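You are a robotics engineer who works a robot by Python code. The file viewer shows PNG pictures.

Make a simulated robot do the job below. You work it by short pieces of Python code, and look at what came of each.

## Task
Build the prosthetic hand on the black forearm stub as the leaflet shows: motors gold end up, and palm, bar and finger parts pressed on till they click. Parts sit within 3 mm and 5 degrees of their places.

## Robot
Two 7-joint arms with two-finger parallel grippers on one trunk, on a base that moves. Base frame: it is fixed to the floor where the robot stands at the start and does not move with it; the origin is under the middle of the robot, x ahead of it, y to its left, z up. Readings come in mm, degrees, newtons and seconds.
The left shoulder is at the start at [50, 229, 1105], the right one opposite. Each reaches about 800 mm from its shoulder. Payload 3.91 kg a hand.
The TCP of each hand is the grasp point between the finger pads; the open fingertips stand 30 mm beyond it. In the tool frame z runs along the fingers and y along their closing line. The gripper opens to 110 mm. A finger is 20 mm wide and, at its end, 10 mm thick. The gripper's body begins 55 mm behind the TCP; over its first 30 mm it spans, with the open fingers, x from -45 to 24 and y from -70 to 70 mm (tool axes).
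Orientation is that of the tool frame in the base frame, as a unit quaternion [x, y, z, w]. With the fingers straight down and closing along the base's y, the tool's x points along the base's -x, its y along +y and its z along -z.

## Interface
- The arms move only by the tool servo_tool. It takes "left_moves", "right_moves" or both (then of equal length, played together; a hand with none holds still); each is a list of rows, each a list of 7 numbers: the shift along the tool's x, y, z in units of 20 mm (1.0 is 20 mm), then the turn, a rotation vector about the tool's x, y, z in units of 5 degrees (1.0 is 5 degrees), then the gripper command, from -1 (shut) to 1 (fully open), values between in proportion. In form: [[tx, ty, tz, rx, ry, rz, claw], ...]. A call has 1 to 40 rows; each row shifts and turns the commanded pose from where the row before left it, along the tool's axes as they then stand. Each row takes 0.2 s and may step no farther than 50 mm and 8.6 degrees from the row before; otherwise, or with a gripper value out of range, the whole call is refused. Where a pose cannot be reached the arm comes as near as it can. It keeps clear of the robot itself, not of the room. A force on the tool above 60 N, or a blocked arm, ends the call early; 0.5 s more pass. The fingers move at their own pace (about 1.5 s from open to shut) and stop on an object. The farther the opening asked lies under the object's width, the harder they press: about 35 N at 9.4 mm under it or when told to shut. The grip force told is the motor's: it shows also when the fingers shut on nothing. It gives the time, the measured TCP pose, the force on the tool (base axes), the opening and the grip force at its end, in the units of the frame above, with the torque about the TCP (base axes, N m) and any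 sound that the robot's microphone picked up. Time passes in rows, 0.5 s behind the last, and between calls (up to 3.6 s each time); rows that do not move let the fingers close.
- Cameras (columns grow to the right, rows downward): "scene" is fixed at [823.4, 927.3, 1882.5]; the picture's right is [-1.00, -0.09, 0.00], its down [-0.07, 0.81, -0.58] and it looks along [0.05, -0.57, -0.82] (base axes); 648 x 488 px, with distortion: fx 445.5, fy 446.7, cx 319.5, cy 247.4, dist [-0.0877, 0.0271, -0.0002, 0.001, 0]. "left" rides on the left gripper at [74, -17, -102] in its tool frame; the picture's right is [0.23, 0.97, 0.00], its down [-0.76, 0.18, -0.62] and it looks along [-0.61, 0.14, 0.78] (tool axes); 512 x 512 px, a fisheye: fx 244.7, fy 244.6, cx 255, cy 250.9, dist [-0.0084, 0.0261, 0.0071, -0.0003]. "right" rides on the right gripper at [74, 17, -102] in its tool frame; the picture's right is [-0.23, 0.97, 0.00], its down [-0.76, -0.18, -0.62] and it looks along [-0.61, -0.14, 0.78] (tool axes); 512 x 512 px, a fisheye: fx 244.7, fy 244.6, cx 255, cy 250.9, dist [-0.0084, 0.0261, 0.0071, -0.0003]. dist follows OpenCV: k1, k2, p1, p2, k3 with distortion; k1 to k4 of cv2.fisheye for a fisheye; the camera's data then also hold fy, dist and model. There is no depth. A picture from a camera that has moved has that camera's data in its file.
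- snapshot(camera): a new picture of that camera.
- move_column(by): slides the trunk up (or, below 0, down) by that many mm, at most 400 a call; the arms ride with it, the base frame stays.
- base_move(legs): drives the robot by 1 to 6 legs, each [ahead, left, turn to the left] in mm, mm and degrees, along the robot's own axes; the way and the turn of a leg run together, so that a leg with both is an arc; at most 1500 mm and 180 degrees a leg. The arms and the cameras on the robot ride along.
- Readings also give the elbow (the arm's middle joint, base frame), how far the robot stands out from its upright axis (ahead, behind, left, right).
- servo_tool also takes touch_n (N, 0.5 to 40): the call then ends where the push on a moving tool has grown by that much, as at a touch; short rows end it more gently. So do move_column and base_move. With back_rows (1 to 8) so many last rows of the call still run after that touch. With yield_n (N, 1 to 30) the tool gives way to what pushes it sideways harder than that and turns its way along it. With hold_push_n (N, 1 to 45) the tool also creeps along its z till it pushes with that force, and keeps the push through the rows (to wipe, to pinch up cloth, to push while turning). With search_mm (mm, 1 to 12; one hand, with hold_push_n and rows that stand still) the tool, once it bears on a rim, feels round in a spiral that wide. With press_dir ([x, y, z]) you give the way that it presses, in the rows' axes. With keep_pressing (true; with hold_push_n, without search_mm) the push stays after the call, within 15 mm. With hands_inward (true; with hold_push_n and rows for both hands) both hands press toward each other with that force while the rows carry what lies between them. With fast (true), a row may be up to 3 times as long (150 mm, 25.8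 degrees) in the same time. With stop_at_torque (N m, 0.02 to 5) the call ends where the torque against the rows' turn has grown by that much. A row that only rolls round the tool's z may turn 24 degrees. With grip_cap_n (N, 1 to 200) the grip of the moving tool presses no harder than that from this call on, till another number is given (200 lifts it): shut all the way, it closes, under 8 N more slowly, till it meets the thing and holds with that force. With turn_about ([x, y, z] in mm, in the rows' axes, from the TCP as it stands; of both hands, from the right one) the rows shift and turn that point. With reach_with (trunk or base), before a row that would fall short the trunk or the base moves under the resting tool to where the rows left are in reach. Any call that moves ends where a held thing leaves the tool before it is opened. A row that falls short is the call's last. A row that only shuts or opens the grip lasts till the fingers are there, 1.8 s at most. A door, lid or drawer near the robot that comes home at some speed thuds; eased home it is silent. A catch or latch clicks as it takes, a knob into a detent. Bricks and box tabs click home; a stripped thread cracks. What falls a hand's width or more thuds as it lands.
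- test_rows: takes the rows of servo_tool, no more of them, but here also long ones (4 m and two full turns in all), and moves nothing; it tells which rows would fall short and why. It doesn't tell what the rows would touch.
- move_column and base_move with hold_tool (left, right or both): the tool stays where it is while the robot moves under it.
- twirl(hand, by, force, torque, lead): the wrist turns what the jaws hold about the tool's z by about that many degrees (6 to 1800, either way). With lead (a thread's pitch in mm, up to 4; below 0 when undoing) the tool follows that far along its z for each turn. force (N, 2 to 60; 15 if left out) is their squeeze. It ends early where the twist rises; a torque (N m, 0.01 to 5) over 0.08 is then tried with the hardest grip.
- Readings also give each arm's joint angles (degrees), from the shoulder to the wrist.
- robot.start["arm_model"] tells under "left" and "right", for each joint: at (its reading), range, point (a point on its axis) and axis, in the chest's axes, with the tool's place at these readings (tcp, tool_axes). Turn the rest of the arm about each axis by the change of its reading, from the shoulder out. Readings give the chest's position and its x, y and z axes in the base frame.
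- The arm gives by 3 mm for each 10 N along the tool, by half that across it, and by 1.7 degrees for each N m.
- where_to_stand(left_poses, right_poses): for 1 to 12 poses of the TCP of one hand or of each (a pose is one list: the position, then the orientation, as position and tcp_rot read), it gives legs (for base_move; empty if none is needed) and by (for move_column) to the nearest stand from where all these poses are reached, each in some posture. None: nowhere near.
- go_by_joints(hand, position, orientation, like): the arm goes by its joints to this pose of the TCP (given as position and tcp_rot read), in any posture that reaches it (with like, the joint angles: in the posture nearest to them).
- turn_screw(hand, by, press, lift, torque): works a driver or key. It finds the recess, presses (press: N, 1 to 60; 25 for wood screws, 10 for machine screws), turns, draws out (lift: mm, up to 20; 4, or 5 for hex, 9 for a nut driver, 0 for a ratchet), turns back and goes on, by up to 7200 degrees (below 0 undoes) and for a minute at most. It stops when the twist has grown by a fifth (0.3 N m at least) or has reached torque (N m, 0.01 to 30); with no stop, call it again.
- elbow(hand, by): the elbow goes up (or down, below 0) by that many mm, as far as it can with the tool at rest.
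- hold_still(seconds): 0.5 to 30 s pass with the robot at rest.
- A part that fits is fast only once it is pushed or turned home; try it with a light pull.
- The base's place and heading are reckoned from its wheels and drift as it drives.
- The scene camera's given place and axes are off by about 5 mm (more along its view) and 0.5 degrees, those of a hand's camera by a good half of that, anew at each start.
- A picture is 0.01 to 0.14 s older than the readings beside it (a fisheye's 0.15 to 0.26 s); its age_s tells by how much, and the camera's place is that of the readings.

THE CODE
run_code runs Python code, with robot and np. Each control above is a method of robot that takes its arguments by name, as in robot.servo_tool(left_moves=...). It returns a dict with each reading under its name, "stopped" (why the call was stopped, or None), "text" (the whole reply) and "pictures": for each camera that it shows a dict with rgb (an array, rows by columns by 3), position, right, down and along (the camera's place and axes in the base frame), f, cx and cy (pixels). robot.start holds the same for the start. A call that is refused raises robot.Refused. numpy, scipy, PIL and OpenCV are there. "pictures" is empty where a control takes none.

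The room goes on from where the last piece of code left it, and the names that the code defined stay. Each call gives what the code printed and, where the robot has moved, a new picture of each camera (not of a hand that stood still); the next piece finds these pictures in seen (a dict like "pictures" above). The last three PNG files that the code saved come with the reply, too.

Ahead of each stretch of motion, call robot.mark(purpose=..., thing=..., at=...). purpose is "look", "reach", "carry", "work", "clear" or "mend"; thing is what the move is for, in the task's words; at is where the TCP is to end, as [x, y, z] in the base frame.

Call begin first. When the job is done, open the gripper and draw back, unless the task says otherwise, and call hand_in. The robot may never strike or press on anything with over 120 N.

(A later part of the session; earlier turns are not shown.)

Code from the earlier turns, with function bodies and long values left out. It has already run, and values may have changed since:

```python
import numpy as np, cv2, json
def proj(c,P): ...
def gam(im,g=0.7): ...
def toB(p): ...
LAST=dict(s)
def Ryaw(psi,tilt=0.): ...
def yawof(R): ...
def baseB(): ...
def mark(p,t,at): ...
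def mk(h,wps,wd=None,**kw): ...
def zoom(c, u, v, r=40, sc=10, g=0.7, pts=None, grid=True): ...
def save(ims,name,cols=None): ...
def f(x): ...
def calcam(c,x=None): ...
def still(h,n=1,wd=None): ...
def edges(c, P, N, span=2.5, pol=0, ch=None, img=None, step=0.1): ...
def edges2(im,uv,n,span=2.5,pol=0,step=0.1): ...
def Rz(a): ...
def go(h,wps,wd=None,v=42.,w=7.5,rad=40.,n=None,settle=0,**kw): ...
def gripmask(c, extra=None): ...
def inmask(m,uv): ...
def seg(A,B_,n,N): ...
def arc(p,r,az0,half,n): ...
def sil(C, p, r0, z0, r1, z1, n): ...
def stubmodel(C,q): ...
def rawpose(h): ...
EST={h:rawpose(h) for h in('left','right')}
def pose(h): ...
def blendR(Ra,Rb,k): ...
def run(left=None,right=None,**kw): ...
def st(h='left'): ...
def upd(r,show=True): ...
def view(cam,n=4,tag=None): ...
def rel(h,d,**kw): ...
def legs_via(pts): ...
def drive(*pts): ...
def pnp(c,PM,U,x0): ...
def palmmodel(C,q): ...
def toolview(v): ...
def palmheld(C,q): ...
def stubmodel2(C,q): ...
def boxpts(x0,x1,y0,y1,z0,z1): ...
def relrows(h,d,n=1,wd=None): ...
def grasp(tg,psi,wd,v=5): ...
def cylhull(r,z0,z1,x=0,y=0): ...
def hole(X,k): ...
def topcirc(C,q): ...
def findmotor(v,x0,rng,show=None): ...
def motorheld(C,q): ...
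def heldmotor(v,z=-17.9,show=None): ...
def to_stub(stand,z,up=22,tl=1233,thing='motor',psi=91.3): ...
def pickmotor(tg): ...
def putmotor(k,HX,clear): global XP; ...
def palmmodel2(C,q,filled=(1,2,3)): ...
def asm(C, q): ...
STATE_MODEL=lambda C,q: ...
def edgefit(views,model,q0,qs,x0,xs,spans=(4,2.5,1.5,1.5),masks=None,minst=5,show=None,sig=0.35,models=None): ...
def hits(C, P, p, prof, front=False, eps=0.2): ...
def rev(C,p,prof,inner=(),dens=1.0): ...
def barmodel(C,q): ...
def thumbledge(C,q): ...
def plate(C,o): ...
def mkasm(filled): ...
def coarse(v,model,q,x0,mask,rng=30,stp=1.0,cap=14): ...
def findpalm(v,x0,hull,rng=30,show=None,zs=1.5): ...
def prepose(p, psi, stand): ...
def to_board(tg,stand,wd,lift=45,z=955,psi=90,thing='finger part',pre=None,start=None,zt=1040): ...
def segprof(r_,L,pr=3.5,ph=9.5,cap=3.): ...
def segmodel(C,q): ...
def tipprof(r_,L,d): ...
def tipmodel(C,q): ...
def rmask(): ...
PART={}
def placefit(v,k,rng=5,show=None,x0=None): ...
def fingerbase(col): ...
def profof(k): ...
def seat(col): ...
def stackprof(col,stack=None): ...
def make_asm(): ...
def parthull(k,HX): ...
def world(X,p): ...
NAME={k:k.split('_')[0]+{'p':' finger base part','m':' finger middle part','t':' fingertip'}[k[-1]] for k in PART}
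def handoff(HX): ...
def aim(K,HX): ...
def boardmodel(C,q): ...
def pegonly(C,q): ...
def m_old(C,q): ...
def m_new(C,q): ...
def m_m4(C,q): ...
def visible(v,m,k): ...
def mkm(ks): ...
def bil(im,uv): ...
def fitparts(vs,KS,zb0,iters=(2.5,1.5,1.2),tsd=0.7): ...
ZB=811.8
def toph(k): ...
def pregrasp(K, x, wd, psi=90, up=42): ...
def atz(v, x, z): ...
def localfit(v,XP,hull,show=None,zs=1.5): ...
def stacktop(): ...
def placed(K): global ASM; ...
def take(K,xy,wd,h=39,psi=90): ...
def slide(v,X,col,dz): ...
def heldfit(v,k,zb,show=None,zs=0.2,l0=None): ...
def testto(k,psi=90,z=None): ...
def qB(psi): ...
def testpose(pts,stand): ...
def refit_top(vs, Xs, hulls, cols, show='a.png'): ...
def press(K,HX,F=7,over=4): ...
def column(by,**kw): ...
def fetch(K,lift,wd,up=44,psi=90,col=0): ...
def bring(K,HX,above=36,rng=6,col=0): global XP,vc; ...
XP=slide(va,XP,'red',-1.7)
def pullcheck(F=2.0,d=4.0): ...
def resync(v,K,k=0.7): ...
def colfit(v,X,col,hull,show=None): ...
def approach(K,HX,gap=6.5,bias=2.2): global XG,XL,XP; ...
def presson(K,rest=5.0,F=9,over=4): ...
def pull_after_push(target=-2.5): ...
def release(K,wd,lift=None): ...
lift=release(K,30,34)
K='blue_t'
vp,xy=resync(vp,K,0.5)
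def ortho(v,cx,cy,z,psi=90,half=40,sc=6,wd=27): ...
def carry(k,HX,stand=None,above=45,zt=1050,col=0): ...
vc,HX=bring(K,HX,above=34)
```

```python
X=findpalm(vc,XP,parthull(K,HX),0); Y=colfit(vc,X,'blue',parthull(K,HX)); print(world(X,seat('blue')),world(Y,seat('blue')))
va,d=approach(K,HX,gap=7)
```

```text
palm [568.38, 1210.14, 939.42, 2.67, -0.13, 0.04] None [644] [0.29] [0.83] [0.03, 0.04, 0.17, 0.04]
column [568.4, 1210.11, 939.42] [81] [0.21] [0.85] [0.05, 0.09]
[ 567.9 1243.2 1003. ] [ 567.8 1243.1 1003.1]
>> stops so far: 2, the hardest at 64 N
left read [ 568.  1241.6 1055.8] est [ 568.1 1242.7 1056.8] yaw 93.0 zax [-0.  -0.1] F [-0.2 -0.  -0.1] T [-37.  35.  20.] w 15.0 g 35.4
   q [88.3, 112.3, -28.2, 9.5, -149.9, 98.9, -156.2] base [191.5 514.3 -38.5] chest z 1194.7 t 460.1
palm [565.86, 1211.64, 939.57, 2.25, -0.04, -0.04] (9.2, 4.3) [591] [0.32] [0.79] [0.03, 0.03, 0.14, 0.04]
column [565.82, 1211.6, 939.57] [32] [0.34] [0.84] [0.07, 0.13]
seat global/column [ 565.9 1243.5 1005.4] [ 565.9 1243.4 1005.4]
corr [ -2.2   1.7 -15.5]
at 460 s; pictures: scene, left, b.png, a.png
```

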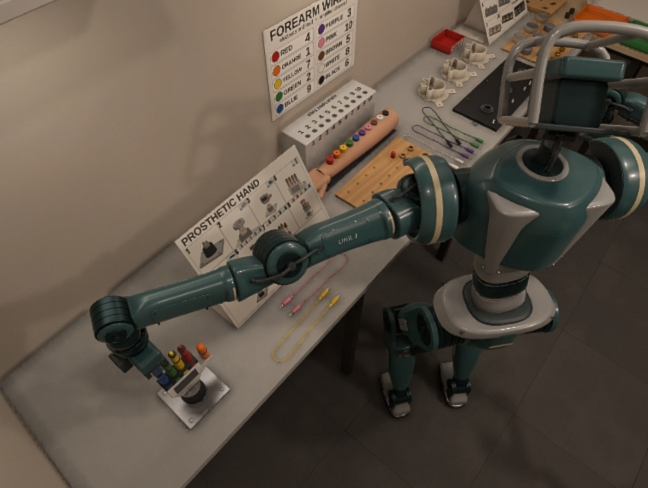

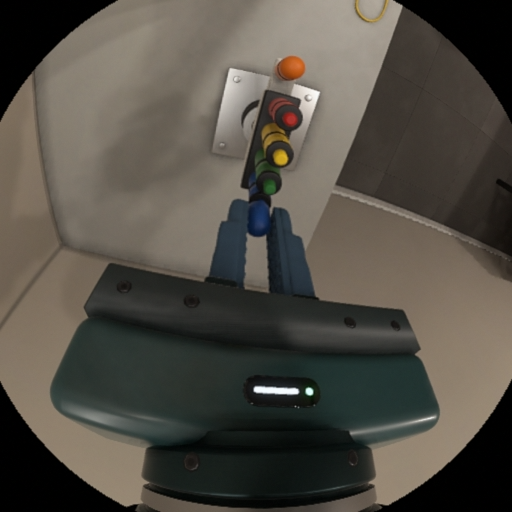

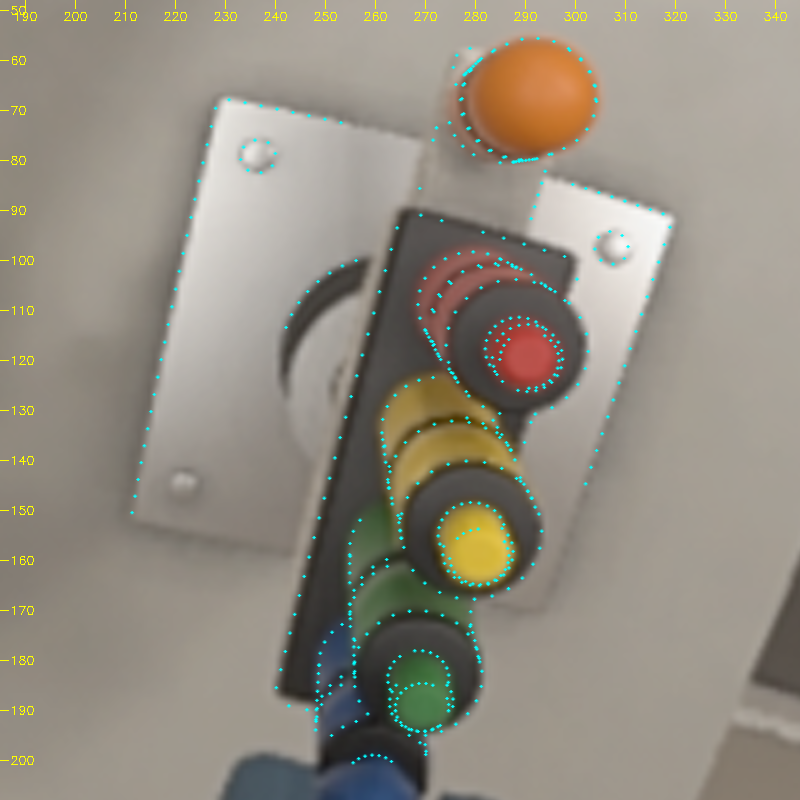

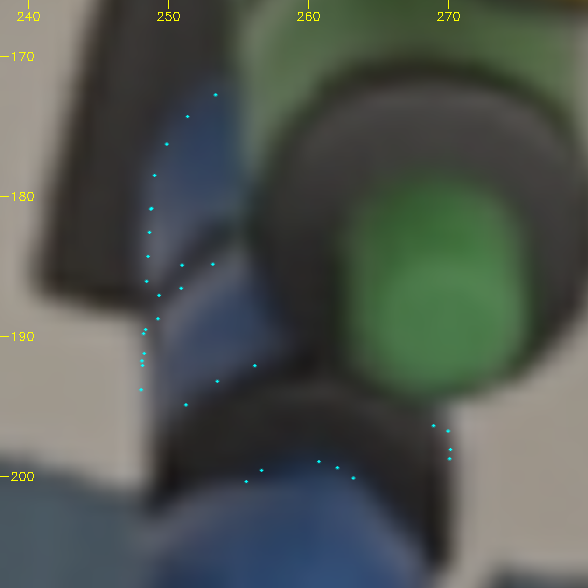

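```python
def recheck(K,HX,bias=2.2):
    global XP
    col=K.split('_')[0]
    v=view('left',8,'pre'); XG=findpalm(v,XP,parthull(K,HX),3,show='b.png'); XL=colfit(v,XG,col,parthull(K,HX))
    XP=slide(v,XG,col,bias); X2=slide(v,XL,col,bias); XP[:2]+=0.5*(world(X2,seat(col))-world(XP,seat(col)))[:2]
    d=aim(K,HX)-pose('left')[0]; print('corr',d); return v,d
tg=aim(K,HX); p,R=pose('left'); rows=mk('left',[([tg[0],tg[1],p[2]-2.2],None)],v=1.8)+still('left',1)
print(robot.test_rows(left_moves=rows+relrows('left',[0,0,-18],6))['text'])
run(rows,touch_n=5); st()
va,d=recheck(K,HX)
```

```text
every row is in reach
>> left hand out of reach, approached as far as the arm can: row 2 (row 2: the arm is stretched; short by 3.0 mm and 0.0 degrees) | stops so far: 2, the hardest at 64 N
left read [ 567.1 1240.6 1056.3] est [ 566.  1244.  1054.8] yaw 93.0 zax [-0.  -0.1] F [0.1 0.1 0.5] T [-22.  -3. -10.] w 15.0 g 34.8
   q [89.5, 112.7, -29.0, 10.8, -150.2, 99.7, -156.1] base [191.5 514.3 -38.5] chest z 1194.3 t 460.9
palm [564.93, 1212.99, 938.32, 2.35, 0.02, -0.03] (8.8, 4.0) [583] [0.31] [0.81] [0.03, 0.04, 0.14, 0.04]
column [565.04, 1212.86, 938.32] [27] [0.52] [0.85] [0.09, 0.17]
corr [ -1.    1.6 -14.7]
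at 461 s; pictures: scene, b.png
```

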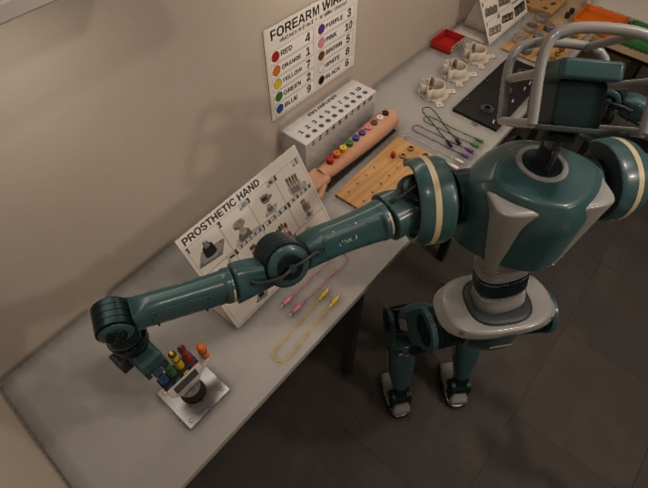

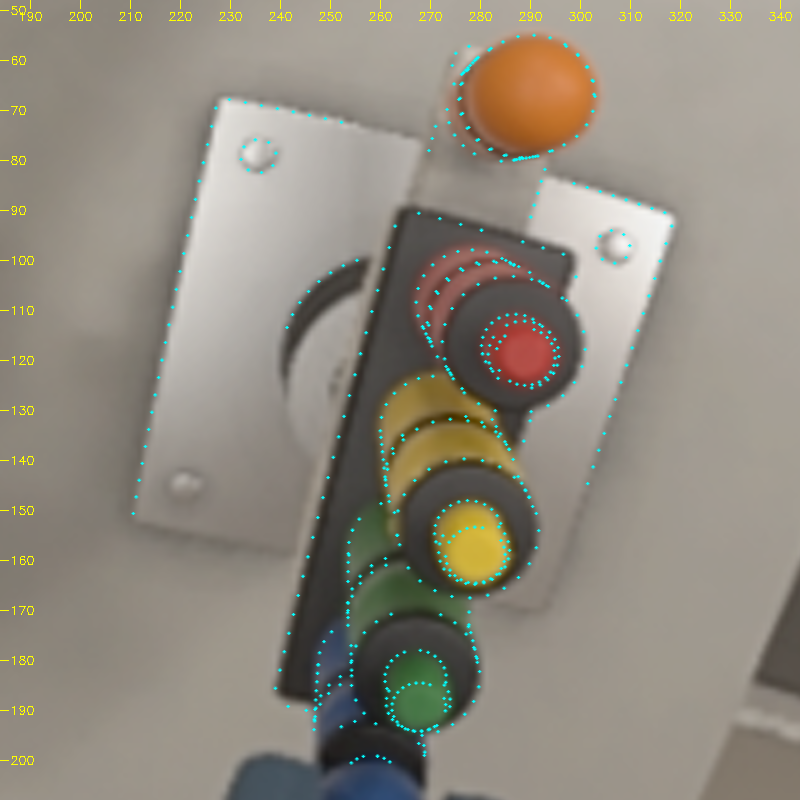

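```python
b=baseB(); lg=legs_via([(b[0]-4,b[1]+28,b[2])]); print(lg)
mark('carry',NAME[K],aim(K,HX))
try:
    r=upd(robot.base_move(legs=lg,hold_tool='left',touch_n=6))
except robot.Refused as e:
    print('refused',e); r=upd(robot.base_move(legs=lg,hold_tool='left'))
for hd in('left','right'):
    pr,Rr=rawpose(hd); EST[hd]=(pr,blendR(EST[hd][1],Rr,0.5))
st(); print(r['stopped'])
v=view('left',8,'pre'); XP=findpalm(v,XP,parthull(K,HX),10); va,d=recheck(K,HX)
```

```text
[[-20.560842453263, 19.422969845317112, 0.0]]
>> stops so far: 2, the hardest at 64 N
left read [ 566.8 1240.8 1053. ] est [ 566.8 1240.8 1053. ] yaw 93.0 zax [-0.  -0.1] F [-0.5 -0.1 -0.3] T [ 2. 14. 10.] w 15.0 g 34.6
   q [121.1, 118.8, -46.7, 40.7, -159.9, 114.3, -150.5] base [193.1 545.8 -38.4] chest z 1197.0 t 462.6
None
palm [566.43, 1209.56, 938.05, 2.27, 0.02, 0.01] (8.8, 4.8) [591] [0.32] [0.81] [0.03, 0.04, 0.14, 0.04]
palm [566.44, 1209.55, 938.11, 2.26, 0.03, 0.01] (9.1, 0) [589] [0.32] [0.8] [0.03, 0.04, 0.14, 0.04]
column [566.74, 1210.21, 938.11] [24] [0.31] [0.75] [0.09, 0.17]
corr [ -0.2   1.8 -13.2]
at 463 s; pictures: scene, right, b.png
```

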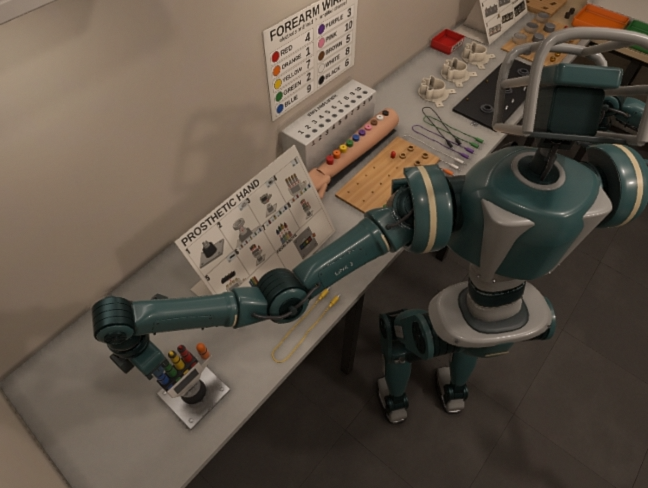

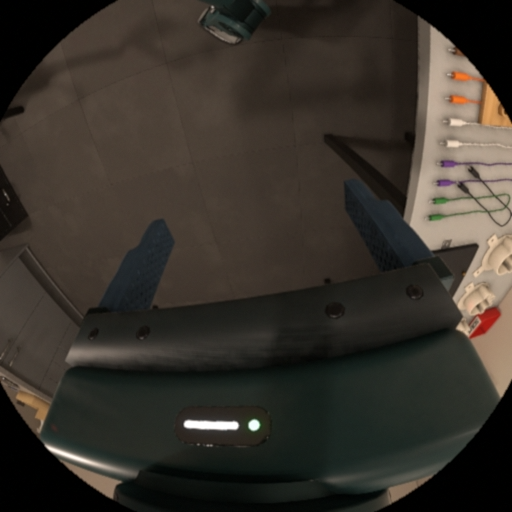

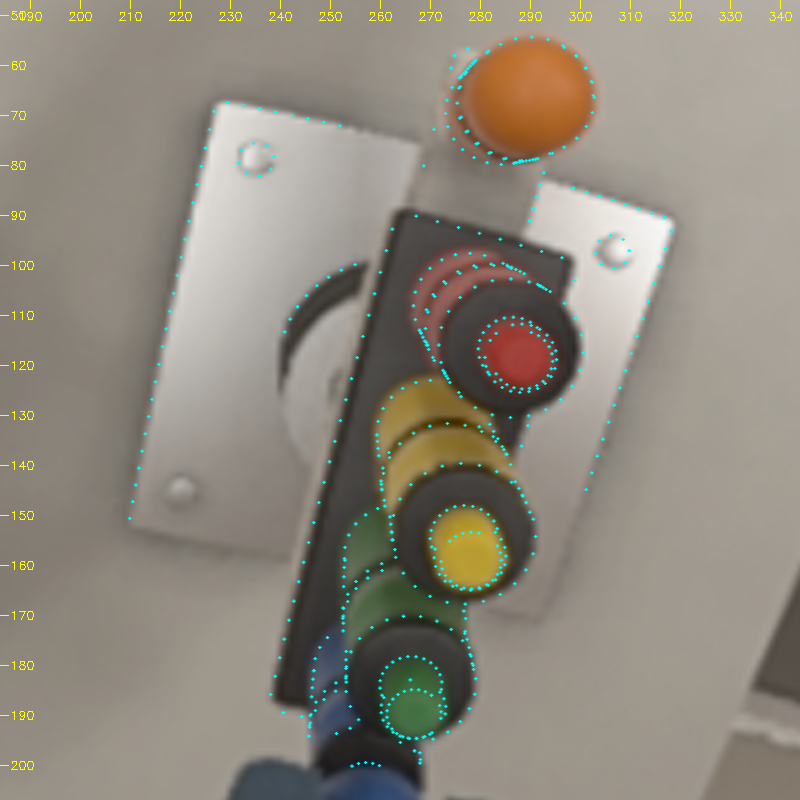

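```python
print('elbow',toB(LAST['left_elbow']))
tg=aim(K,HX); p,R=pose('left')
rows=mk('left',[([tg[0],tg[1],p[2]-1],None),(tg-[0,0,5],None)],v=3,rad=0.8)
print(robot.test_rows(left_moves=rows)['text'])
print(LAST['text'])
```

```text
elbow [ 447.2  985.5 1140.7]
every row is in reach
time: 462.6
left_position: [1182.0, 681.0, 1053.0]
left_tcp_rot: [-0.481, 0.877, 0.0, -0.001]
left_contact_force: [-0.5, 0.2, -0.3]
left_ft_torque: [0.01, 0.01, 0.01]
left_width: 15.0
left_gripper_force: 34.6
left_joint angles: [121.1, 118.8, -46.7, 40.7, -159.9, 114.3, -150.5]
left_elbow: [936.4, 542.6, 1140.7]
right_position: [221.4, -44.3, 1040.6]
right_tcp_rot: [0.862, 0.507, -0.001, 0.0]
right_contact_force: [0.2, -0.1, 0.2]
right_ft_torque: [0.02, 0.0, 0.0]
right_width: 109.9
right_gripper_force: 0.1
right_joint angles: [91.7, 91.0, -83.8, 135.6, -84.5, 95.6, -89.8]
right_elbow: [-27.8, 116.3, 1199.7]
trunk travel left (down, up): [-417.0, 86.0]
robot x, y, heading: [474.1, 332.2, -73.9]
stands out: [348.0, 295.0, 836.0, 602.0]
chest position: [469.6, 329.8, 1197.0]
chest axes: [[0.2788, -0.9603, -0.0004], [0.9603, 0.2788, 0.0002], [-0.0001, -0.0004, 1.0]]
stops so far: 2, the hardest at 64 N
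at 463 s; pictures: scene
```

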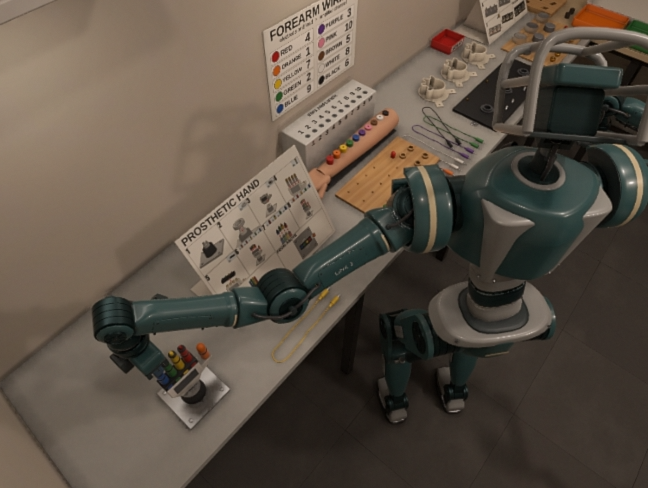

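```python
r=upd(robot.elbow(hand='left',by=80)); pr,Rr=rawpose('left'); EST['left']=((pr+EST['left'][0])/2,blendR(EST['left'][1],Rr,0.3)); st(); print(toB(LAST['left_elbow']),r['stopped'])
va,d=recheck(K,HX)
```

```text
>> stops so far: 2, the hardest at 64 N
left read [ 566.8 1240.1 1053.1] est [ 566.8 1240.4 1053. ] yaw 93.0 zax [-0.  -0.1] F [-0.  -0.1 -0.8] T [ -2. -14.   0.] w 15.0 g 35.1
   q [86.4, 128.8, -80.1, 40.7, -93.9, 96.5, -136.8] base [193.  545.8 -38.4] chest z 1196.5 t 464.5
[ 389.  1001.2 1209.7] None
palm [565.68, 1210.05, 937.55, 2.28, -0.1, 0.0] (8.9, 0) [577] [0.31] [0.79] [0.03, 0.04, 0.14, 0.04]
column [565.89, 1210.28, 937.55] [19] [0.22] [0.89] [0.09, 0.22]
corr [ -1.    2.5 -13.8]
at 464 s; pictures: scene, b.png
```

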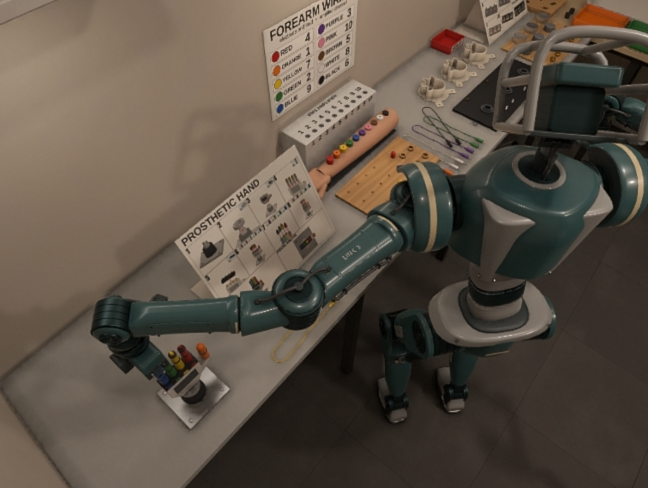

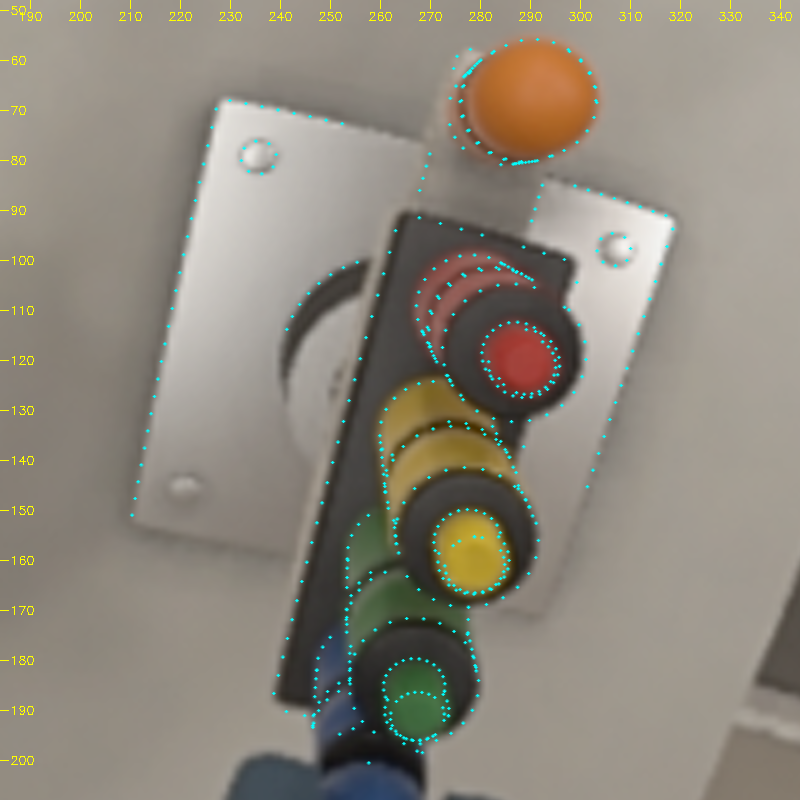

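```python
def fit_on(K,HX):
    tg=aim(K,HX); ok=press(K,HX,F=9,over=5.5); h=rawpose('left')[0][2]-tg[2]; print('snap',ok)
    if ok: return True,pullcheck()
    if h<6.3:
        r=run(still('left',4),hold_push_n=14); st(); ok='snap' in r['text']; print('steady push: snap',ok,'height',round(rawpose('left')[0][2]-tg[2],1))
        if ok: F1=pull_after_push(); return True,F1[2]<-1 and 'pop' not in LAST['text']
    return False,False
res=fit_on(K,HX); print(res)
v=view('left',8,'seated'); save([zoom(v,260,205,36,12,g=0.6)],'c.png')
```

```text
>> stops so far: 2, the hardest at 64 N | stopped in row 7 (left hand): the force on the tool changed by as much as was asked; the commanded pose now lies on the row's line, as far along as the tool got
left read [ 565.3 1243.9 1045.1] est [ 565.3 1243.9 1045.1] yaw 93.0 zax [-0.3 -0.1] F [-1.1 -1.3  1.7] T [-46.  65.  10.] w 15.0 g 35.3
   q [87.4, 128.2, -81.4, 39.3, -94.0, 95.6, -137.7] base [193.  545.8 -38.4] chest z 1196.8 t 466.5
height over seat 5.9
snap False
>> heard: snap | stops so far: 2, the hardest at 64 N
left read [ 566.1 1242.7 1043.4] est [ 566.1 1242.7 1043.4] yaw 93.0 zax [ 0.1 -0.2] F [ 0.1 -0.2  7.5] T [-42.   7.  10.] w 15.0 g 34.8
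   q [87.9, 128.4, -82.0, 39.6, -94.1, 95.1, -137.6] base [193.  545.8 -38.4] chest z 1196.1 t 467.4
steady push: snap True height 4.2
>> stops so far: 2, the hardest at 64 N
F now [-1.4 -0.9  7.6]
>> stops so far: 2, the hardest at 64 N
lift 3.9 F after [-0.5 -0.8 -2.2] dz 0.0 stopped False False
(True, True)
at 470 s; pictures: scene, left, c.png
```

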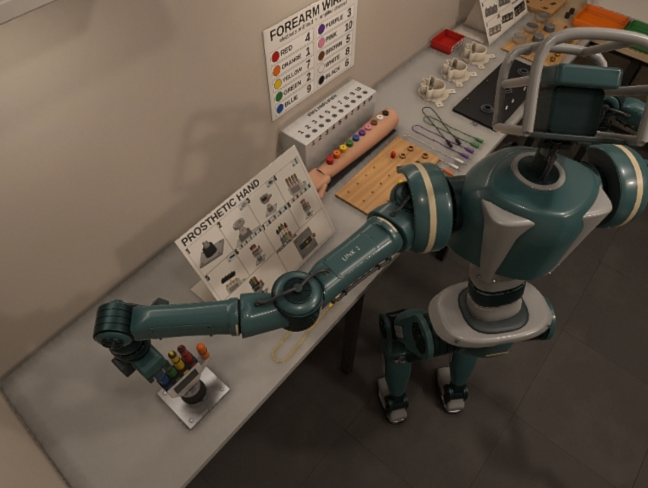

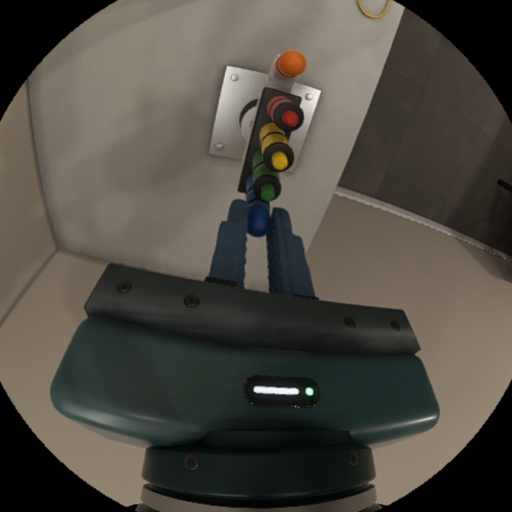

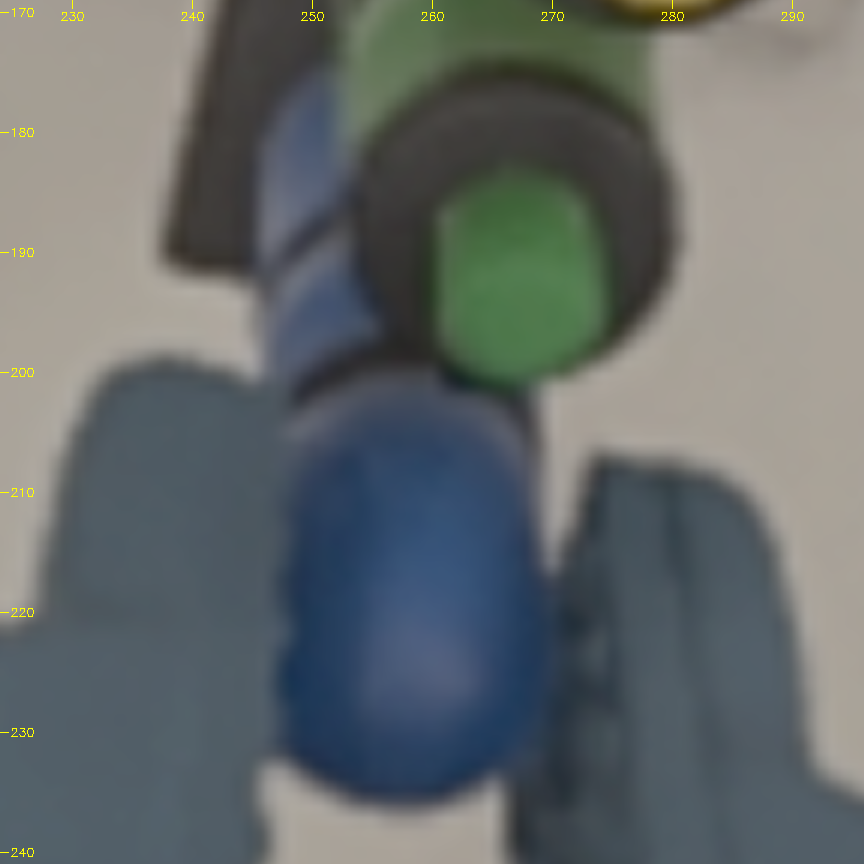

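```python
XS=findpalm(v,XP,parthull(K,HX),0); print('seat - part bottom',world(XS,seat('blue'))-Rz(XS[3])@handoff(HX)-v['tcp'])
for zb in (-35.8,-37.5,-39): heldfit(v,K,zb,l0=-1)
def prof_line(v,u,v0,v1):
    return np.round(v['rgb'][v0:v1,u-1:u+2].astype(float).mean((1,2))).astype(int).tolist()
print(prof_line(v,253,192,208)); print(prof_line(v,257,228,242)); print(prof_line(vc,257,195,208),prof_line(vc,257,228,242))
save([zoom(v,258,210,30,14,g=0.45),zoom(vc,258,210,30,14,g=0.45)],'c.png')
```

```text
palm [566.19, 1209.94, 943.17, 2.31, -0.11, 0.03] None [561] [0.35] [0.79] [0.03, 0.03, 0.13, 0.04]
seat - part bottom [-0.2  1.2 -4.3]
held [0.13, -1.22, -35.76, 0.0, -0.33, -0.02] L 23.53 [24] [0.1] [1.0] [0.1, 0.16, 0.2, 0.0, 0.44, 0.27]
held [-0.12, -0.35, -37.43, 0.0, -0.52, 0.01] L 23.81 [25] [0.11] [0.96] [0.1, 0.16, 0.2, 0.0, 0.45, 0.26]
held [-0.36, 0.23, -38.96, 0.0, -0.19, 0.03] L 23.25 [14] [0.23] [0.86] [0.1, 0.16, 0.2, 0.0, 0.49, 0.29]
[33, 34, 36, 39, 42, 37, 26, 17, 18, 28, 39, 42, 39, 36, 33, 29]
[41, 37, 33, 30, 29, 28, 26, 25, 46, 89, 114, 120, 120, 119]
[35, 35, 32, 35, 61, 98, 71, 55, 53, 52, 52, 51, 51] [44, 40, 36, 33, 31, 31, 28, 28, 52, 100, 114, 117, 116, 116]
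at 470 s; pictures: c.png
```

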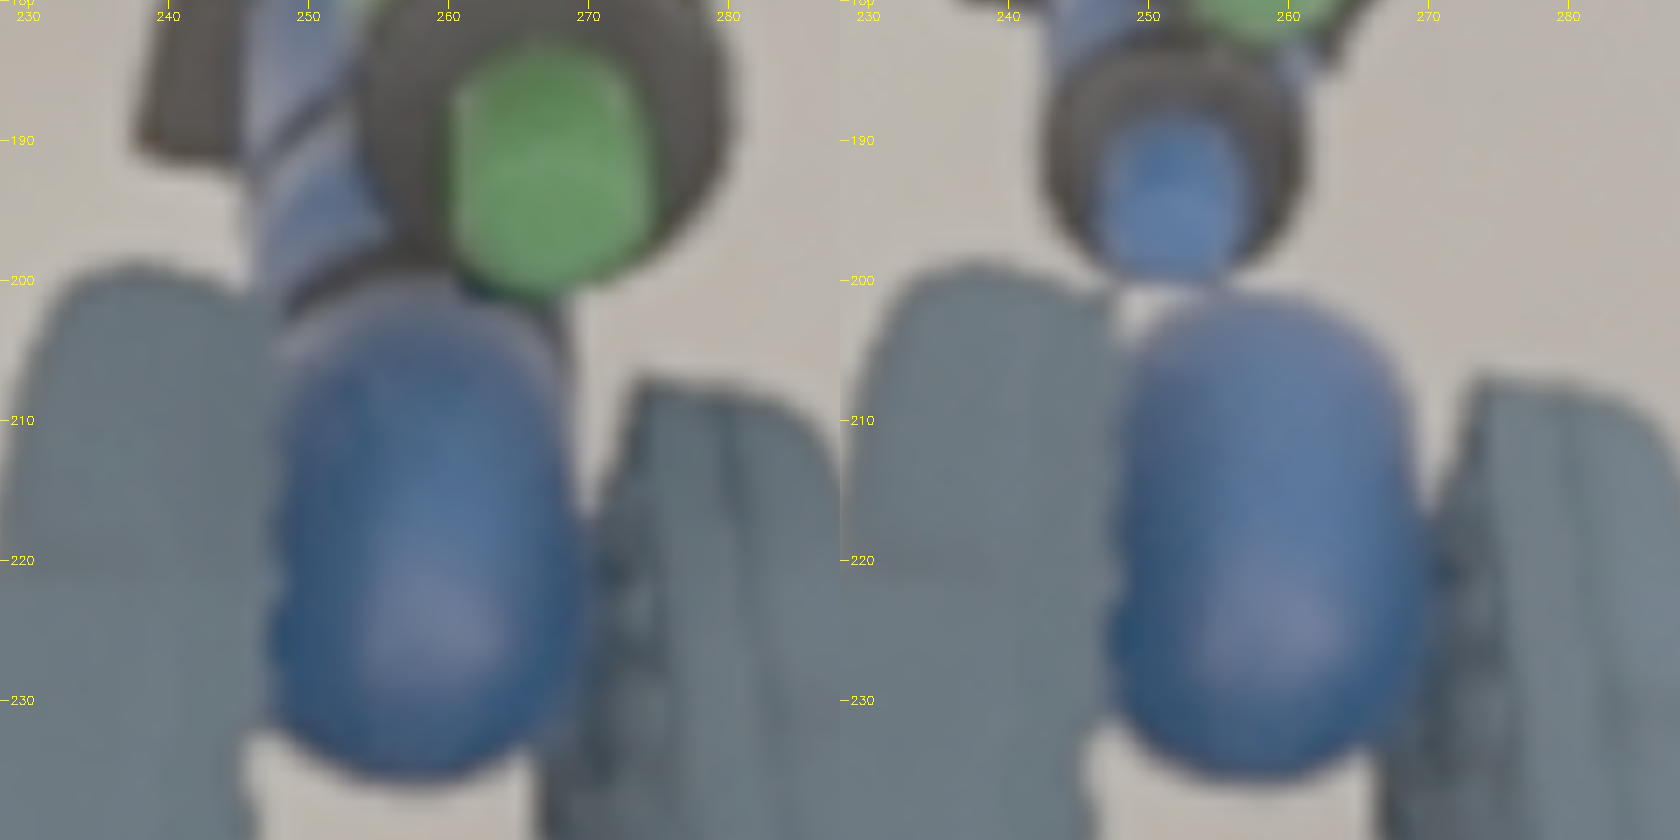

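```python
PART['blue_m']['q'][1]=18.2; PART[K]['q'][1]=23.1
placed(K); lift=release(K,27,30); K='green_t'
vp,xy=fetch(K,lift,27,psi=55)
vp,xy=resync(vp,K,0.5)
save([ortho(vp,xy[0],xy[1],ZB+3,55)],'b.png')
```

```text
>> stops so far: 2, the hardest at 64 N
open 26.9 lift 30 pop False
rows 29
>> stops so far: 2, the hardest at 64 N
left read [579.3 441.3 879. ] est [579.7 441.6 879.2] yaw 55.4 zax [0.1 0.2] F [-0.5 -0.2  0.2] T [36.  1. 10.] w 26.9 g 0.0
   q [64.0, 46.4, -85.7, 117.7, -112.7, 85.6, -14.7] base [193.  545.8 -38.4] chest z 1199.2 t 476.1
green_t [577.52, 442.61, 812.1] (10.0, 5.2) [46] [0.11] [0.96]
part [577.5 442.6] off [-2.2  1. ]
green_t [577.31, 442.51, 812.0] (10.1, 5.5) [46] [0.1] [0.93]
part [577.3 442.6] off [-2.1  1.1]
at 476 s; pictures: scene, left, a.png, b.png
```

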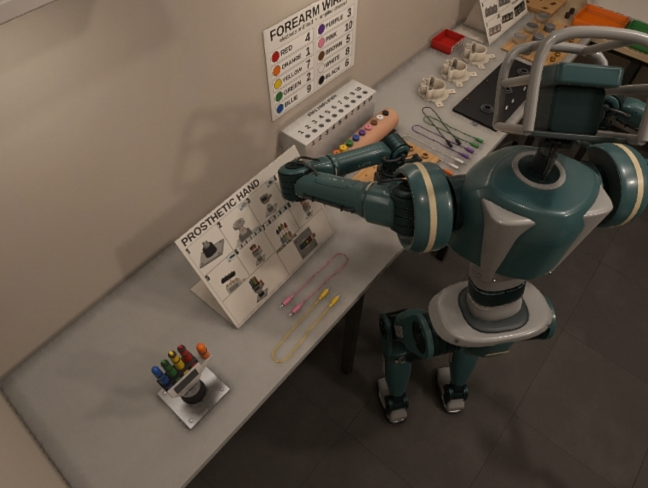

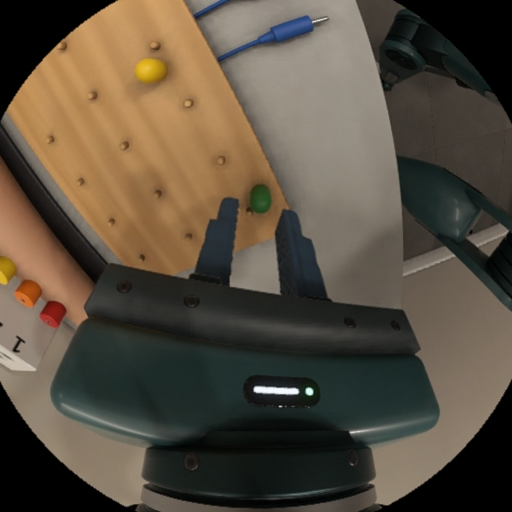

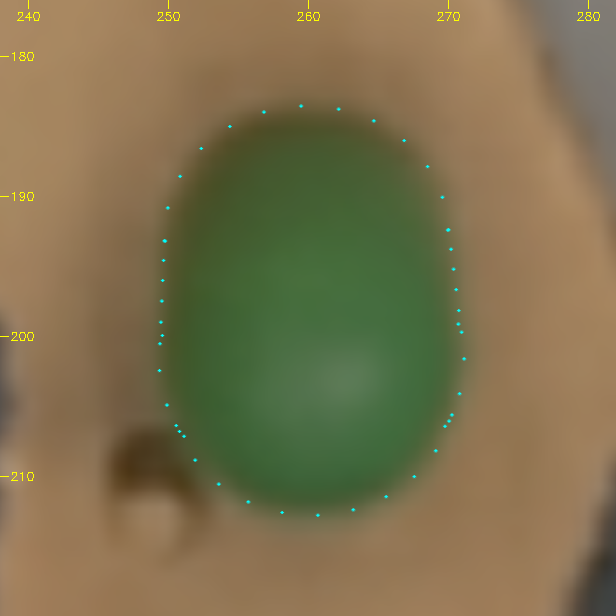

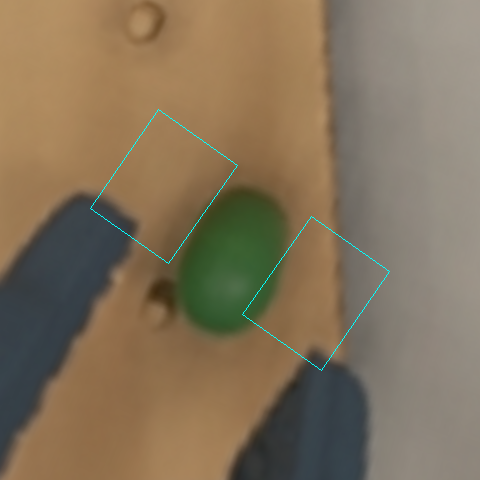

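```python
vg,HX=take(K,xy,27,h=35,psi=55)
```

```text
>> stops so far: 2, the hardest at 64 N
left read [579.  443.3 845.6] est [577.9 442.9 846.4] yaw 55.0 zax [0.2 0.2] F [0.  0.  0.5] T [ 0.  0. 20.] w 26.9 g 0.1
   q [60.8, 45.4, -87.7, 114.9, -116.6, 82.1, -15.8] base [193.  545.8 -38.4] chest z 1199.2 t 478.2
>> stops so far: 2, the hardest at 64 N
left read [579.1 443.4 845.5] est [578.  442.9 846.3] yaw 55.0 zax [0.2 0.2] F [ 0.1 -0.1 -0.6] T [22.  3. 20.] w 15.3 g 35.0
   q [60.8, 45.4, -87.8, 114.9, -116.6, 82.1, -15.8] base [193.  545.8 -38.4] chest z 1199.2 t 479.0
zb -34.1
held [-0.24, -0.18, -34.08, 0.0, -0.14, 0.13] L 23.47 [26] [0.16] [0.92] [0.1, 0.15, 0.2, 0.0, 0.45, 0.26]
at 479 s; pictures: scene, left, a.png
```

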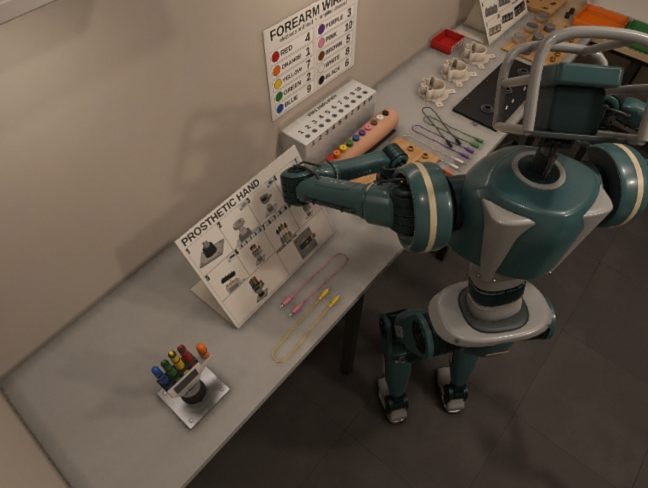

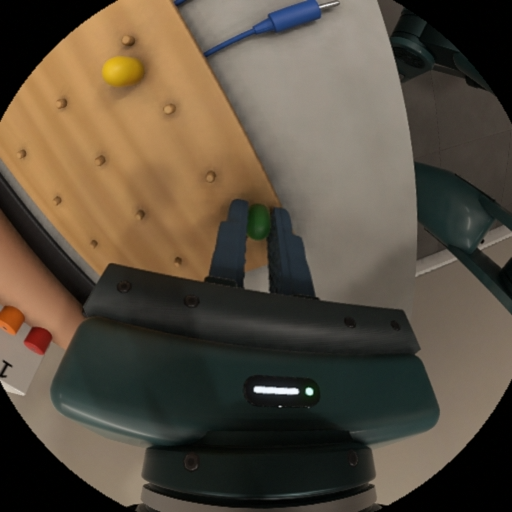

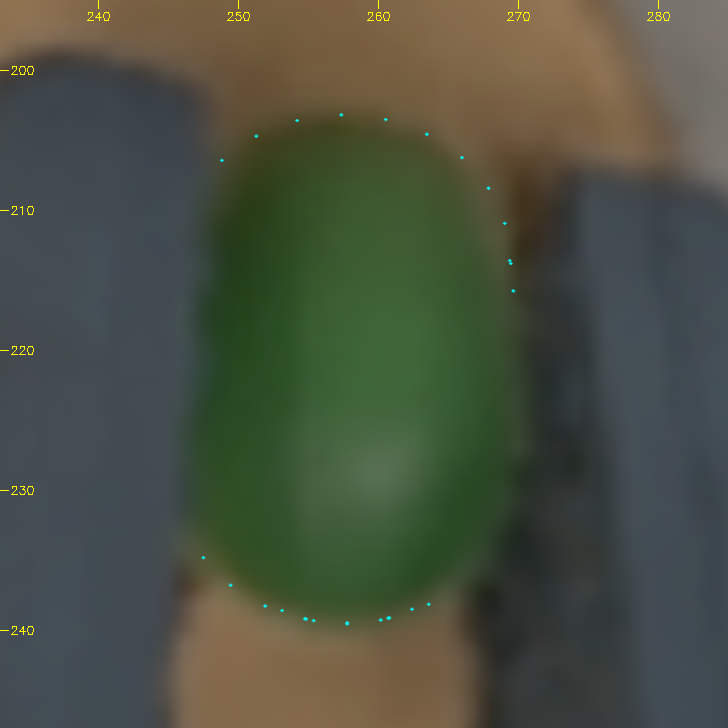

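```python
PART[K]['q'][0]=PART[K]['q'][2]=7.9
vc,HX=bring(K,HX,above=34)
print(aim(K,HX)-pose('left')[0])
va,d=approach(K,HX,gap=7,bias=2.4)
```

```text
>> stops so far: 2, the hardest at 64 N
left read [ 567.5 1221.8 1088.8] est [ 567.5 1221.8 1088.8] yaw 92.0 zax [-0.1 -0.1] F [ 0.4 -0.3 -0.4] T [-13. -34. -10.] w 15.3 g 35.1
   q [79.7, 132.6, -77.0, 48.7, -88.3, 98.8, -132.6] base [193.  545.8 -38.4] chest z 1194.8 t 484.9
palm [565.79, 1211.78, 937.61, 2.6, 0.18, -0.04] (9.1, 5.5) [556] [0.29] [0.83] [0.03, 0.04, 0.22, 0.05]
held [-0.04, 0.06, -34.09, 0.0, 0.01, -0.16] L 23.54 [25] [0.1] [0.96] [0.1, 0.15, 0.2, 0.0, 0.45, 0.26]
[ -1.1  -0.1 -38.6]
>> stops so far: 2, the hardest at 64 N
left read [ 567.1 1221.  1069.2] est [ 566.6 1221.4 1067.6] yaw 92.6 zax [-0.2 -0.1] F [ 0.6 -1.2 -0.3] T [10. 20. 20.] w 15.3 g 34.9
   q [82.4, 133.4, -80.2, 50.7, -88.7, 96.7, -131.2] base [193.  545.8 -38.4] chest z 1194.8 t 486.2
palm [565.7, 1211.19, 936.96, 2.56, -0.04, -0.1] (8.2, 0) [488] [0.31] [0.83] [0.04, 0.04, 0.21, 0.05]
column [565.53, 1211.35, 936.96] [51] [0.35] [0.86] [0.06, 0.1]
seat global/column [ 566.2 1221.  1015.8] [ 566.2 1221.1 1015.8]
corr [ -0.3  -0.3 -17.7]
at 486 s; pictures: scene, left, b.png, a.png
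```

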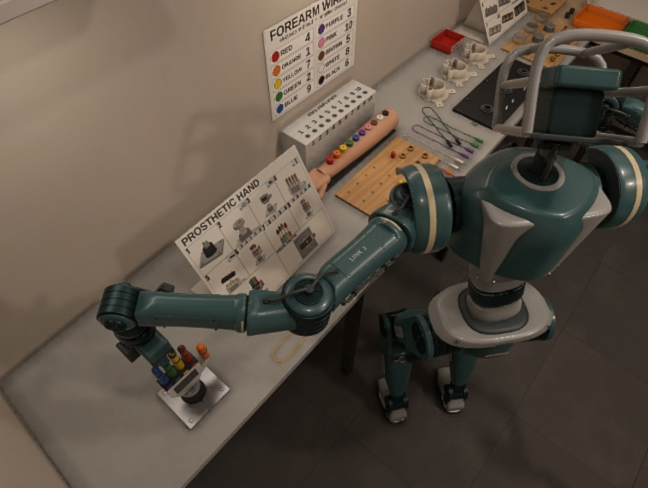

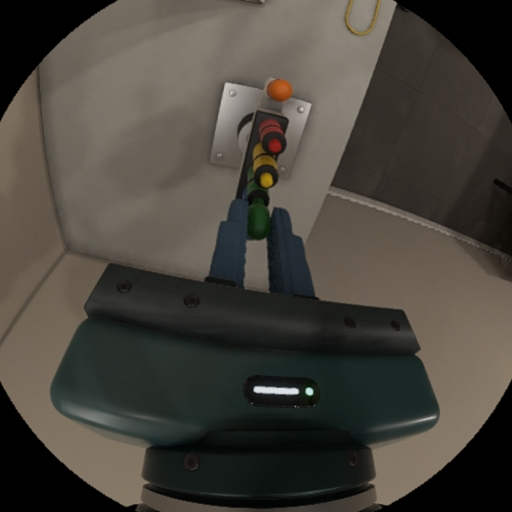

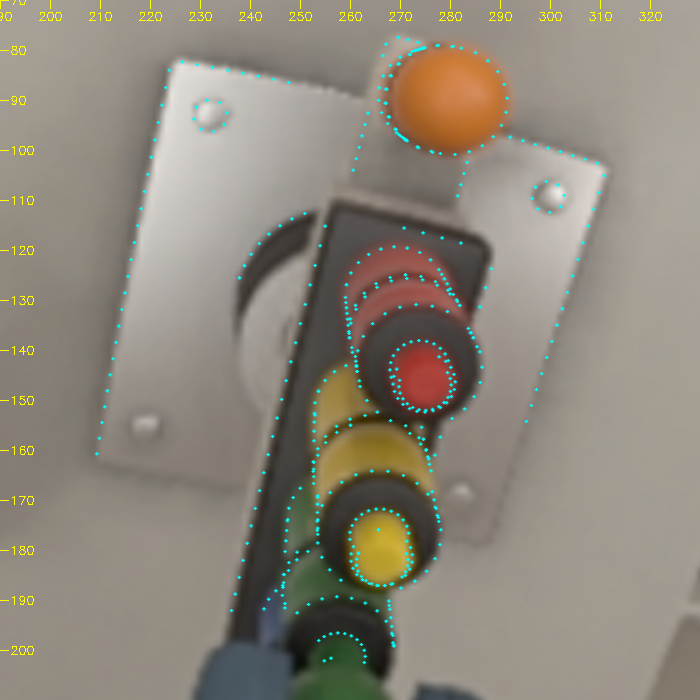

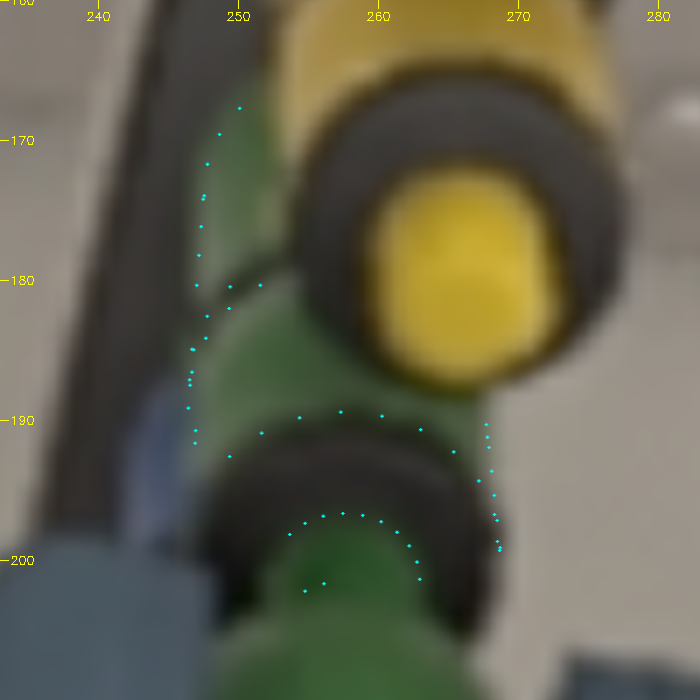

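```python
res=fit_on(K,HX); print(res)
v=view('left',8,'seated'); save([zoom(v,260,205,36,12,g=0.5)],'c.png')
```

```text
>> stops so far: 2, the hardest at 64 N | stopped in row 9 (left hand): the force on the tool changed by as much as was asked; the commanded pose now lies on the row's line, as far along as the tool got
left read [ 566.4 1220.6 1056.2] est [ 566.4 1220.6 1056.2] yaw 92.6 zax [-0.1  0.1] F [-0.5  1.2  1.5] T [ 48. -15.   0.] w 15.3 g 35.1
   q [83.9, 133.8, -82.4, 51.9, -88.8, 95.1, -130.7] base [193.  545.8 -38.4] chest z 1194.7 t 488.4
height over seat 6.3
snap False
>> heard: snap | stops so far: 2, the hardest at 64 N
left read [ 566.4 1220.4 1052.2] est [ 566.4 1220.4 1052.2] yaw 92.6 zax [-0.   0.3] F [0.3 4.2 7.8] T [138.  13.  30.] w 15.3 g 34.9
   q [84.4, 133.9, -83.1, 52.3, -89.0, 94.5, -130.5] base [193.  545.8 -38.4] chest z 1194.5 t 489.6
steady push: snap True height 2.3
>> stops so far: 2, the hardest at 64 N
F now [-0.7  3.3  8.6]
>> stops so far: 2, the hardest at 64 N
lift 4.3 F after [0.8 4.7 0.2] dz 0.0 stopped False False
(True, np.False_)
at 492 s; pictures: scene, left, c.png
```

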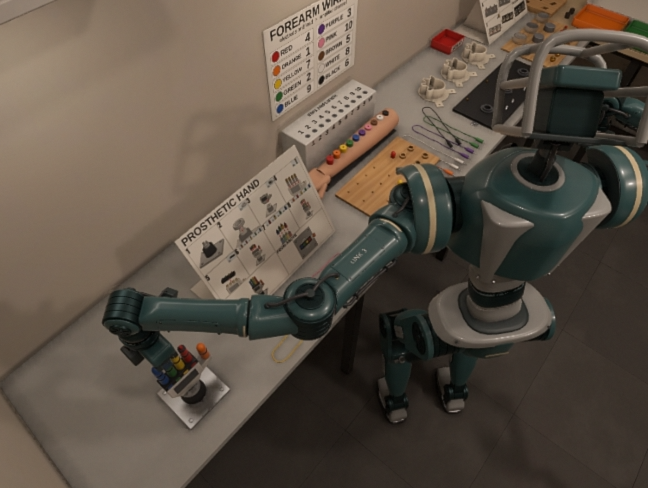

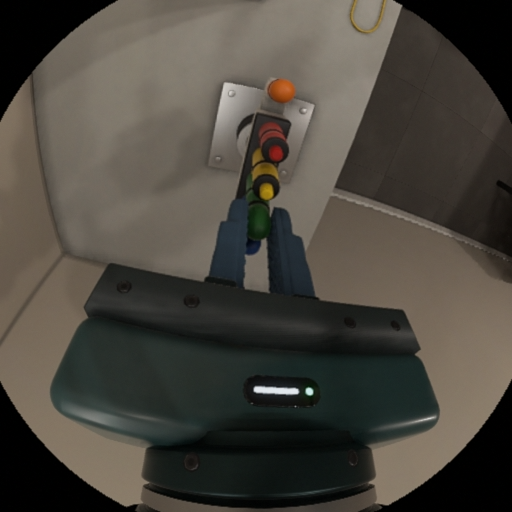

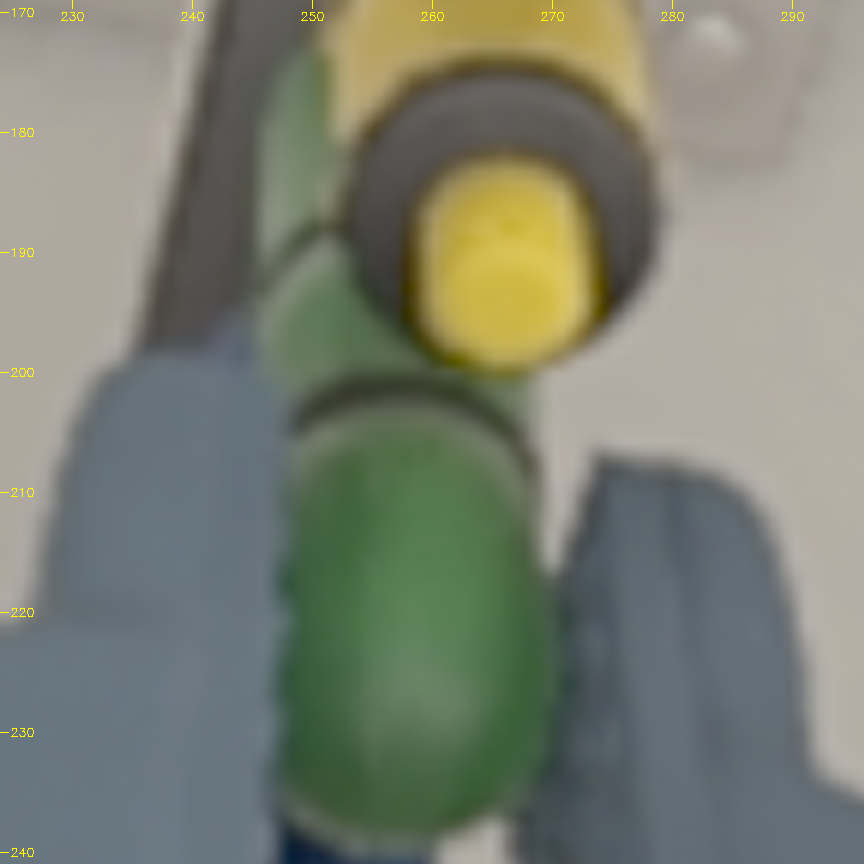

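```python
def morepull(d=1.3):
    F0=toB(LAST['left_contact_force']); z0=rawpose('left')[0][2]
    r=run(relrows('left',np.r_[np.clip(0.15*F0[:2],-.7,.7),d],3),touch_n=6.); F1=toB(LAST['left_contact_force'])
    print('F',F0,'->',F1,'dz',round(rawpose('left')[0][2]-z0,1),'pop' in r['text']); return F1
F1=morepull()
```

```text
>> stops so far: 2, the hardest at 64 N
F [0.8 4.7 0.2] -> [ 0.2  0.5 -2.6] dz 0.0 False
at 493 s; pictures: scene
```

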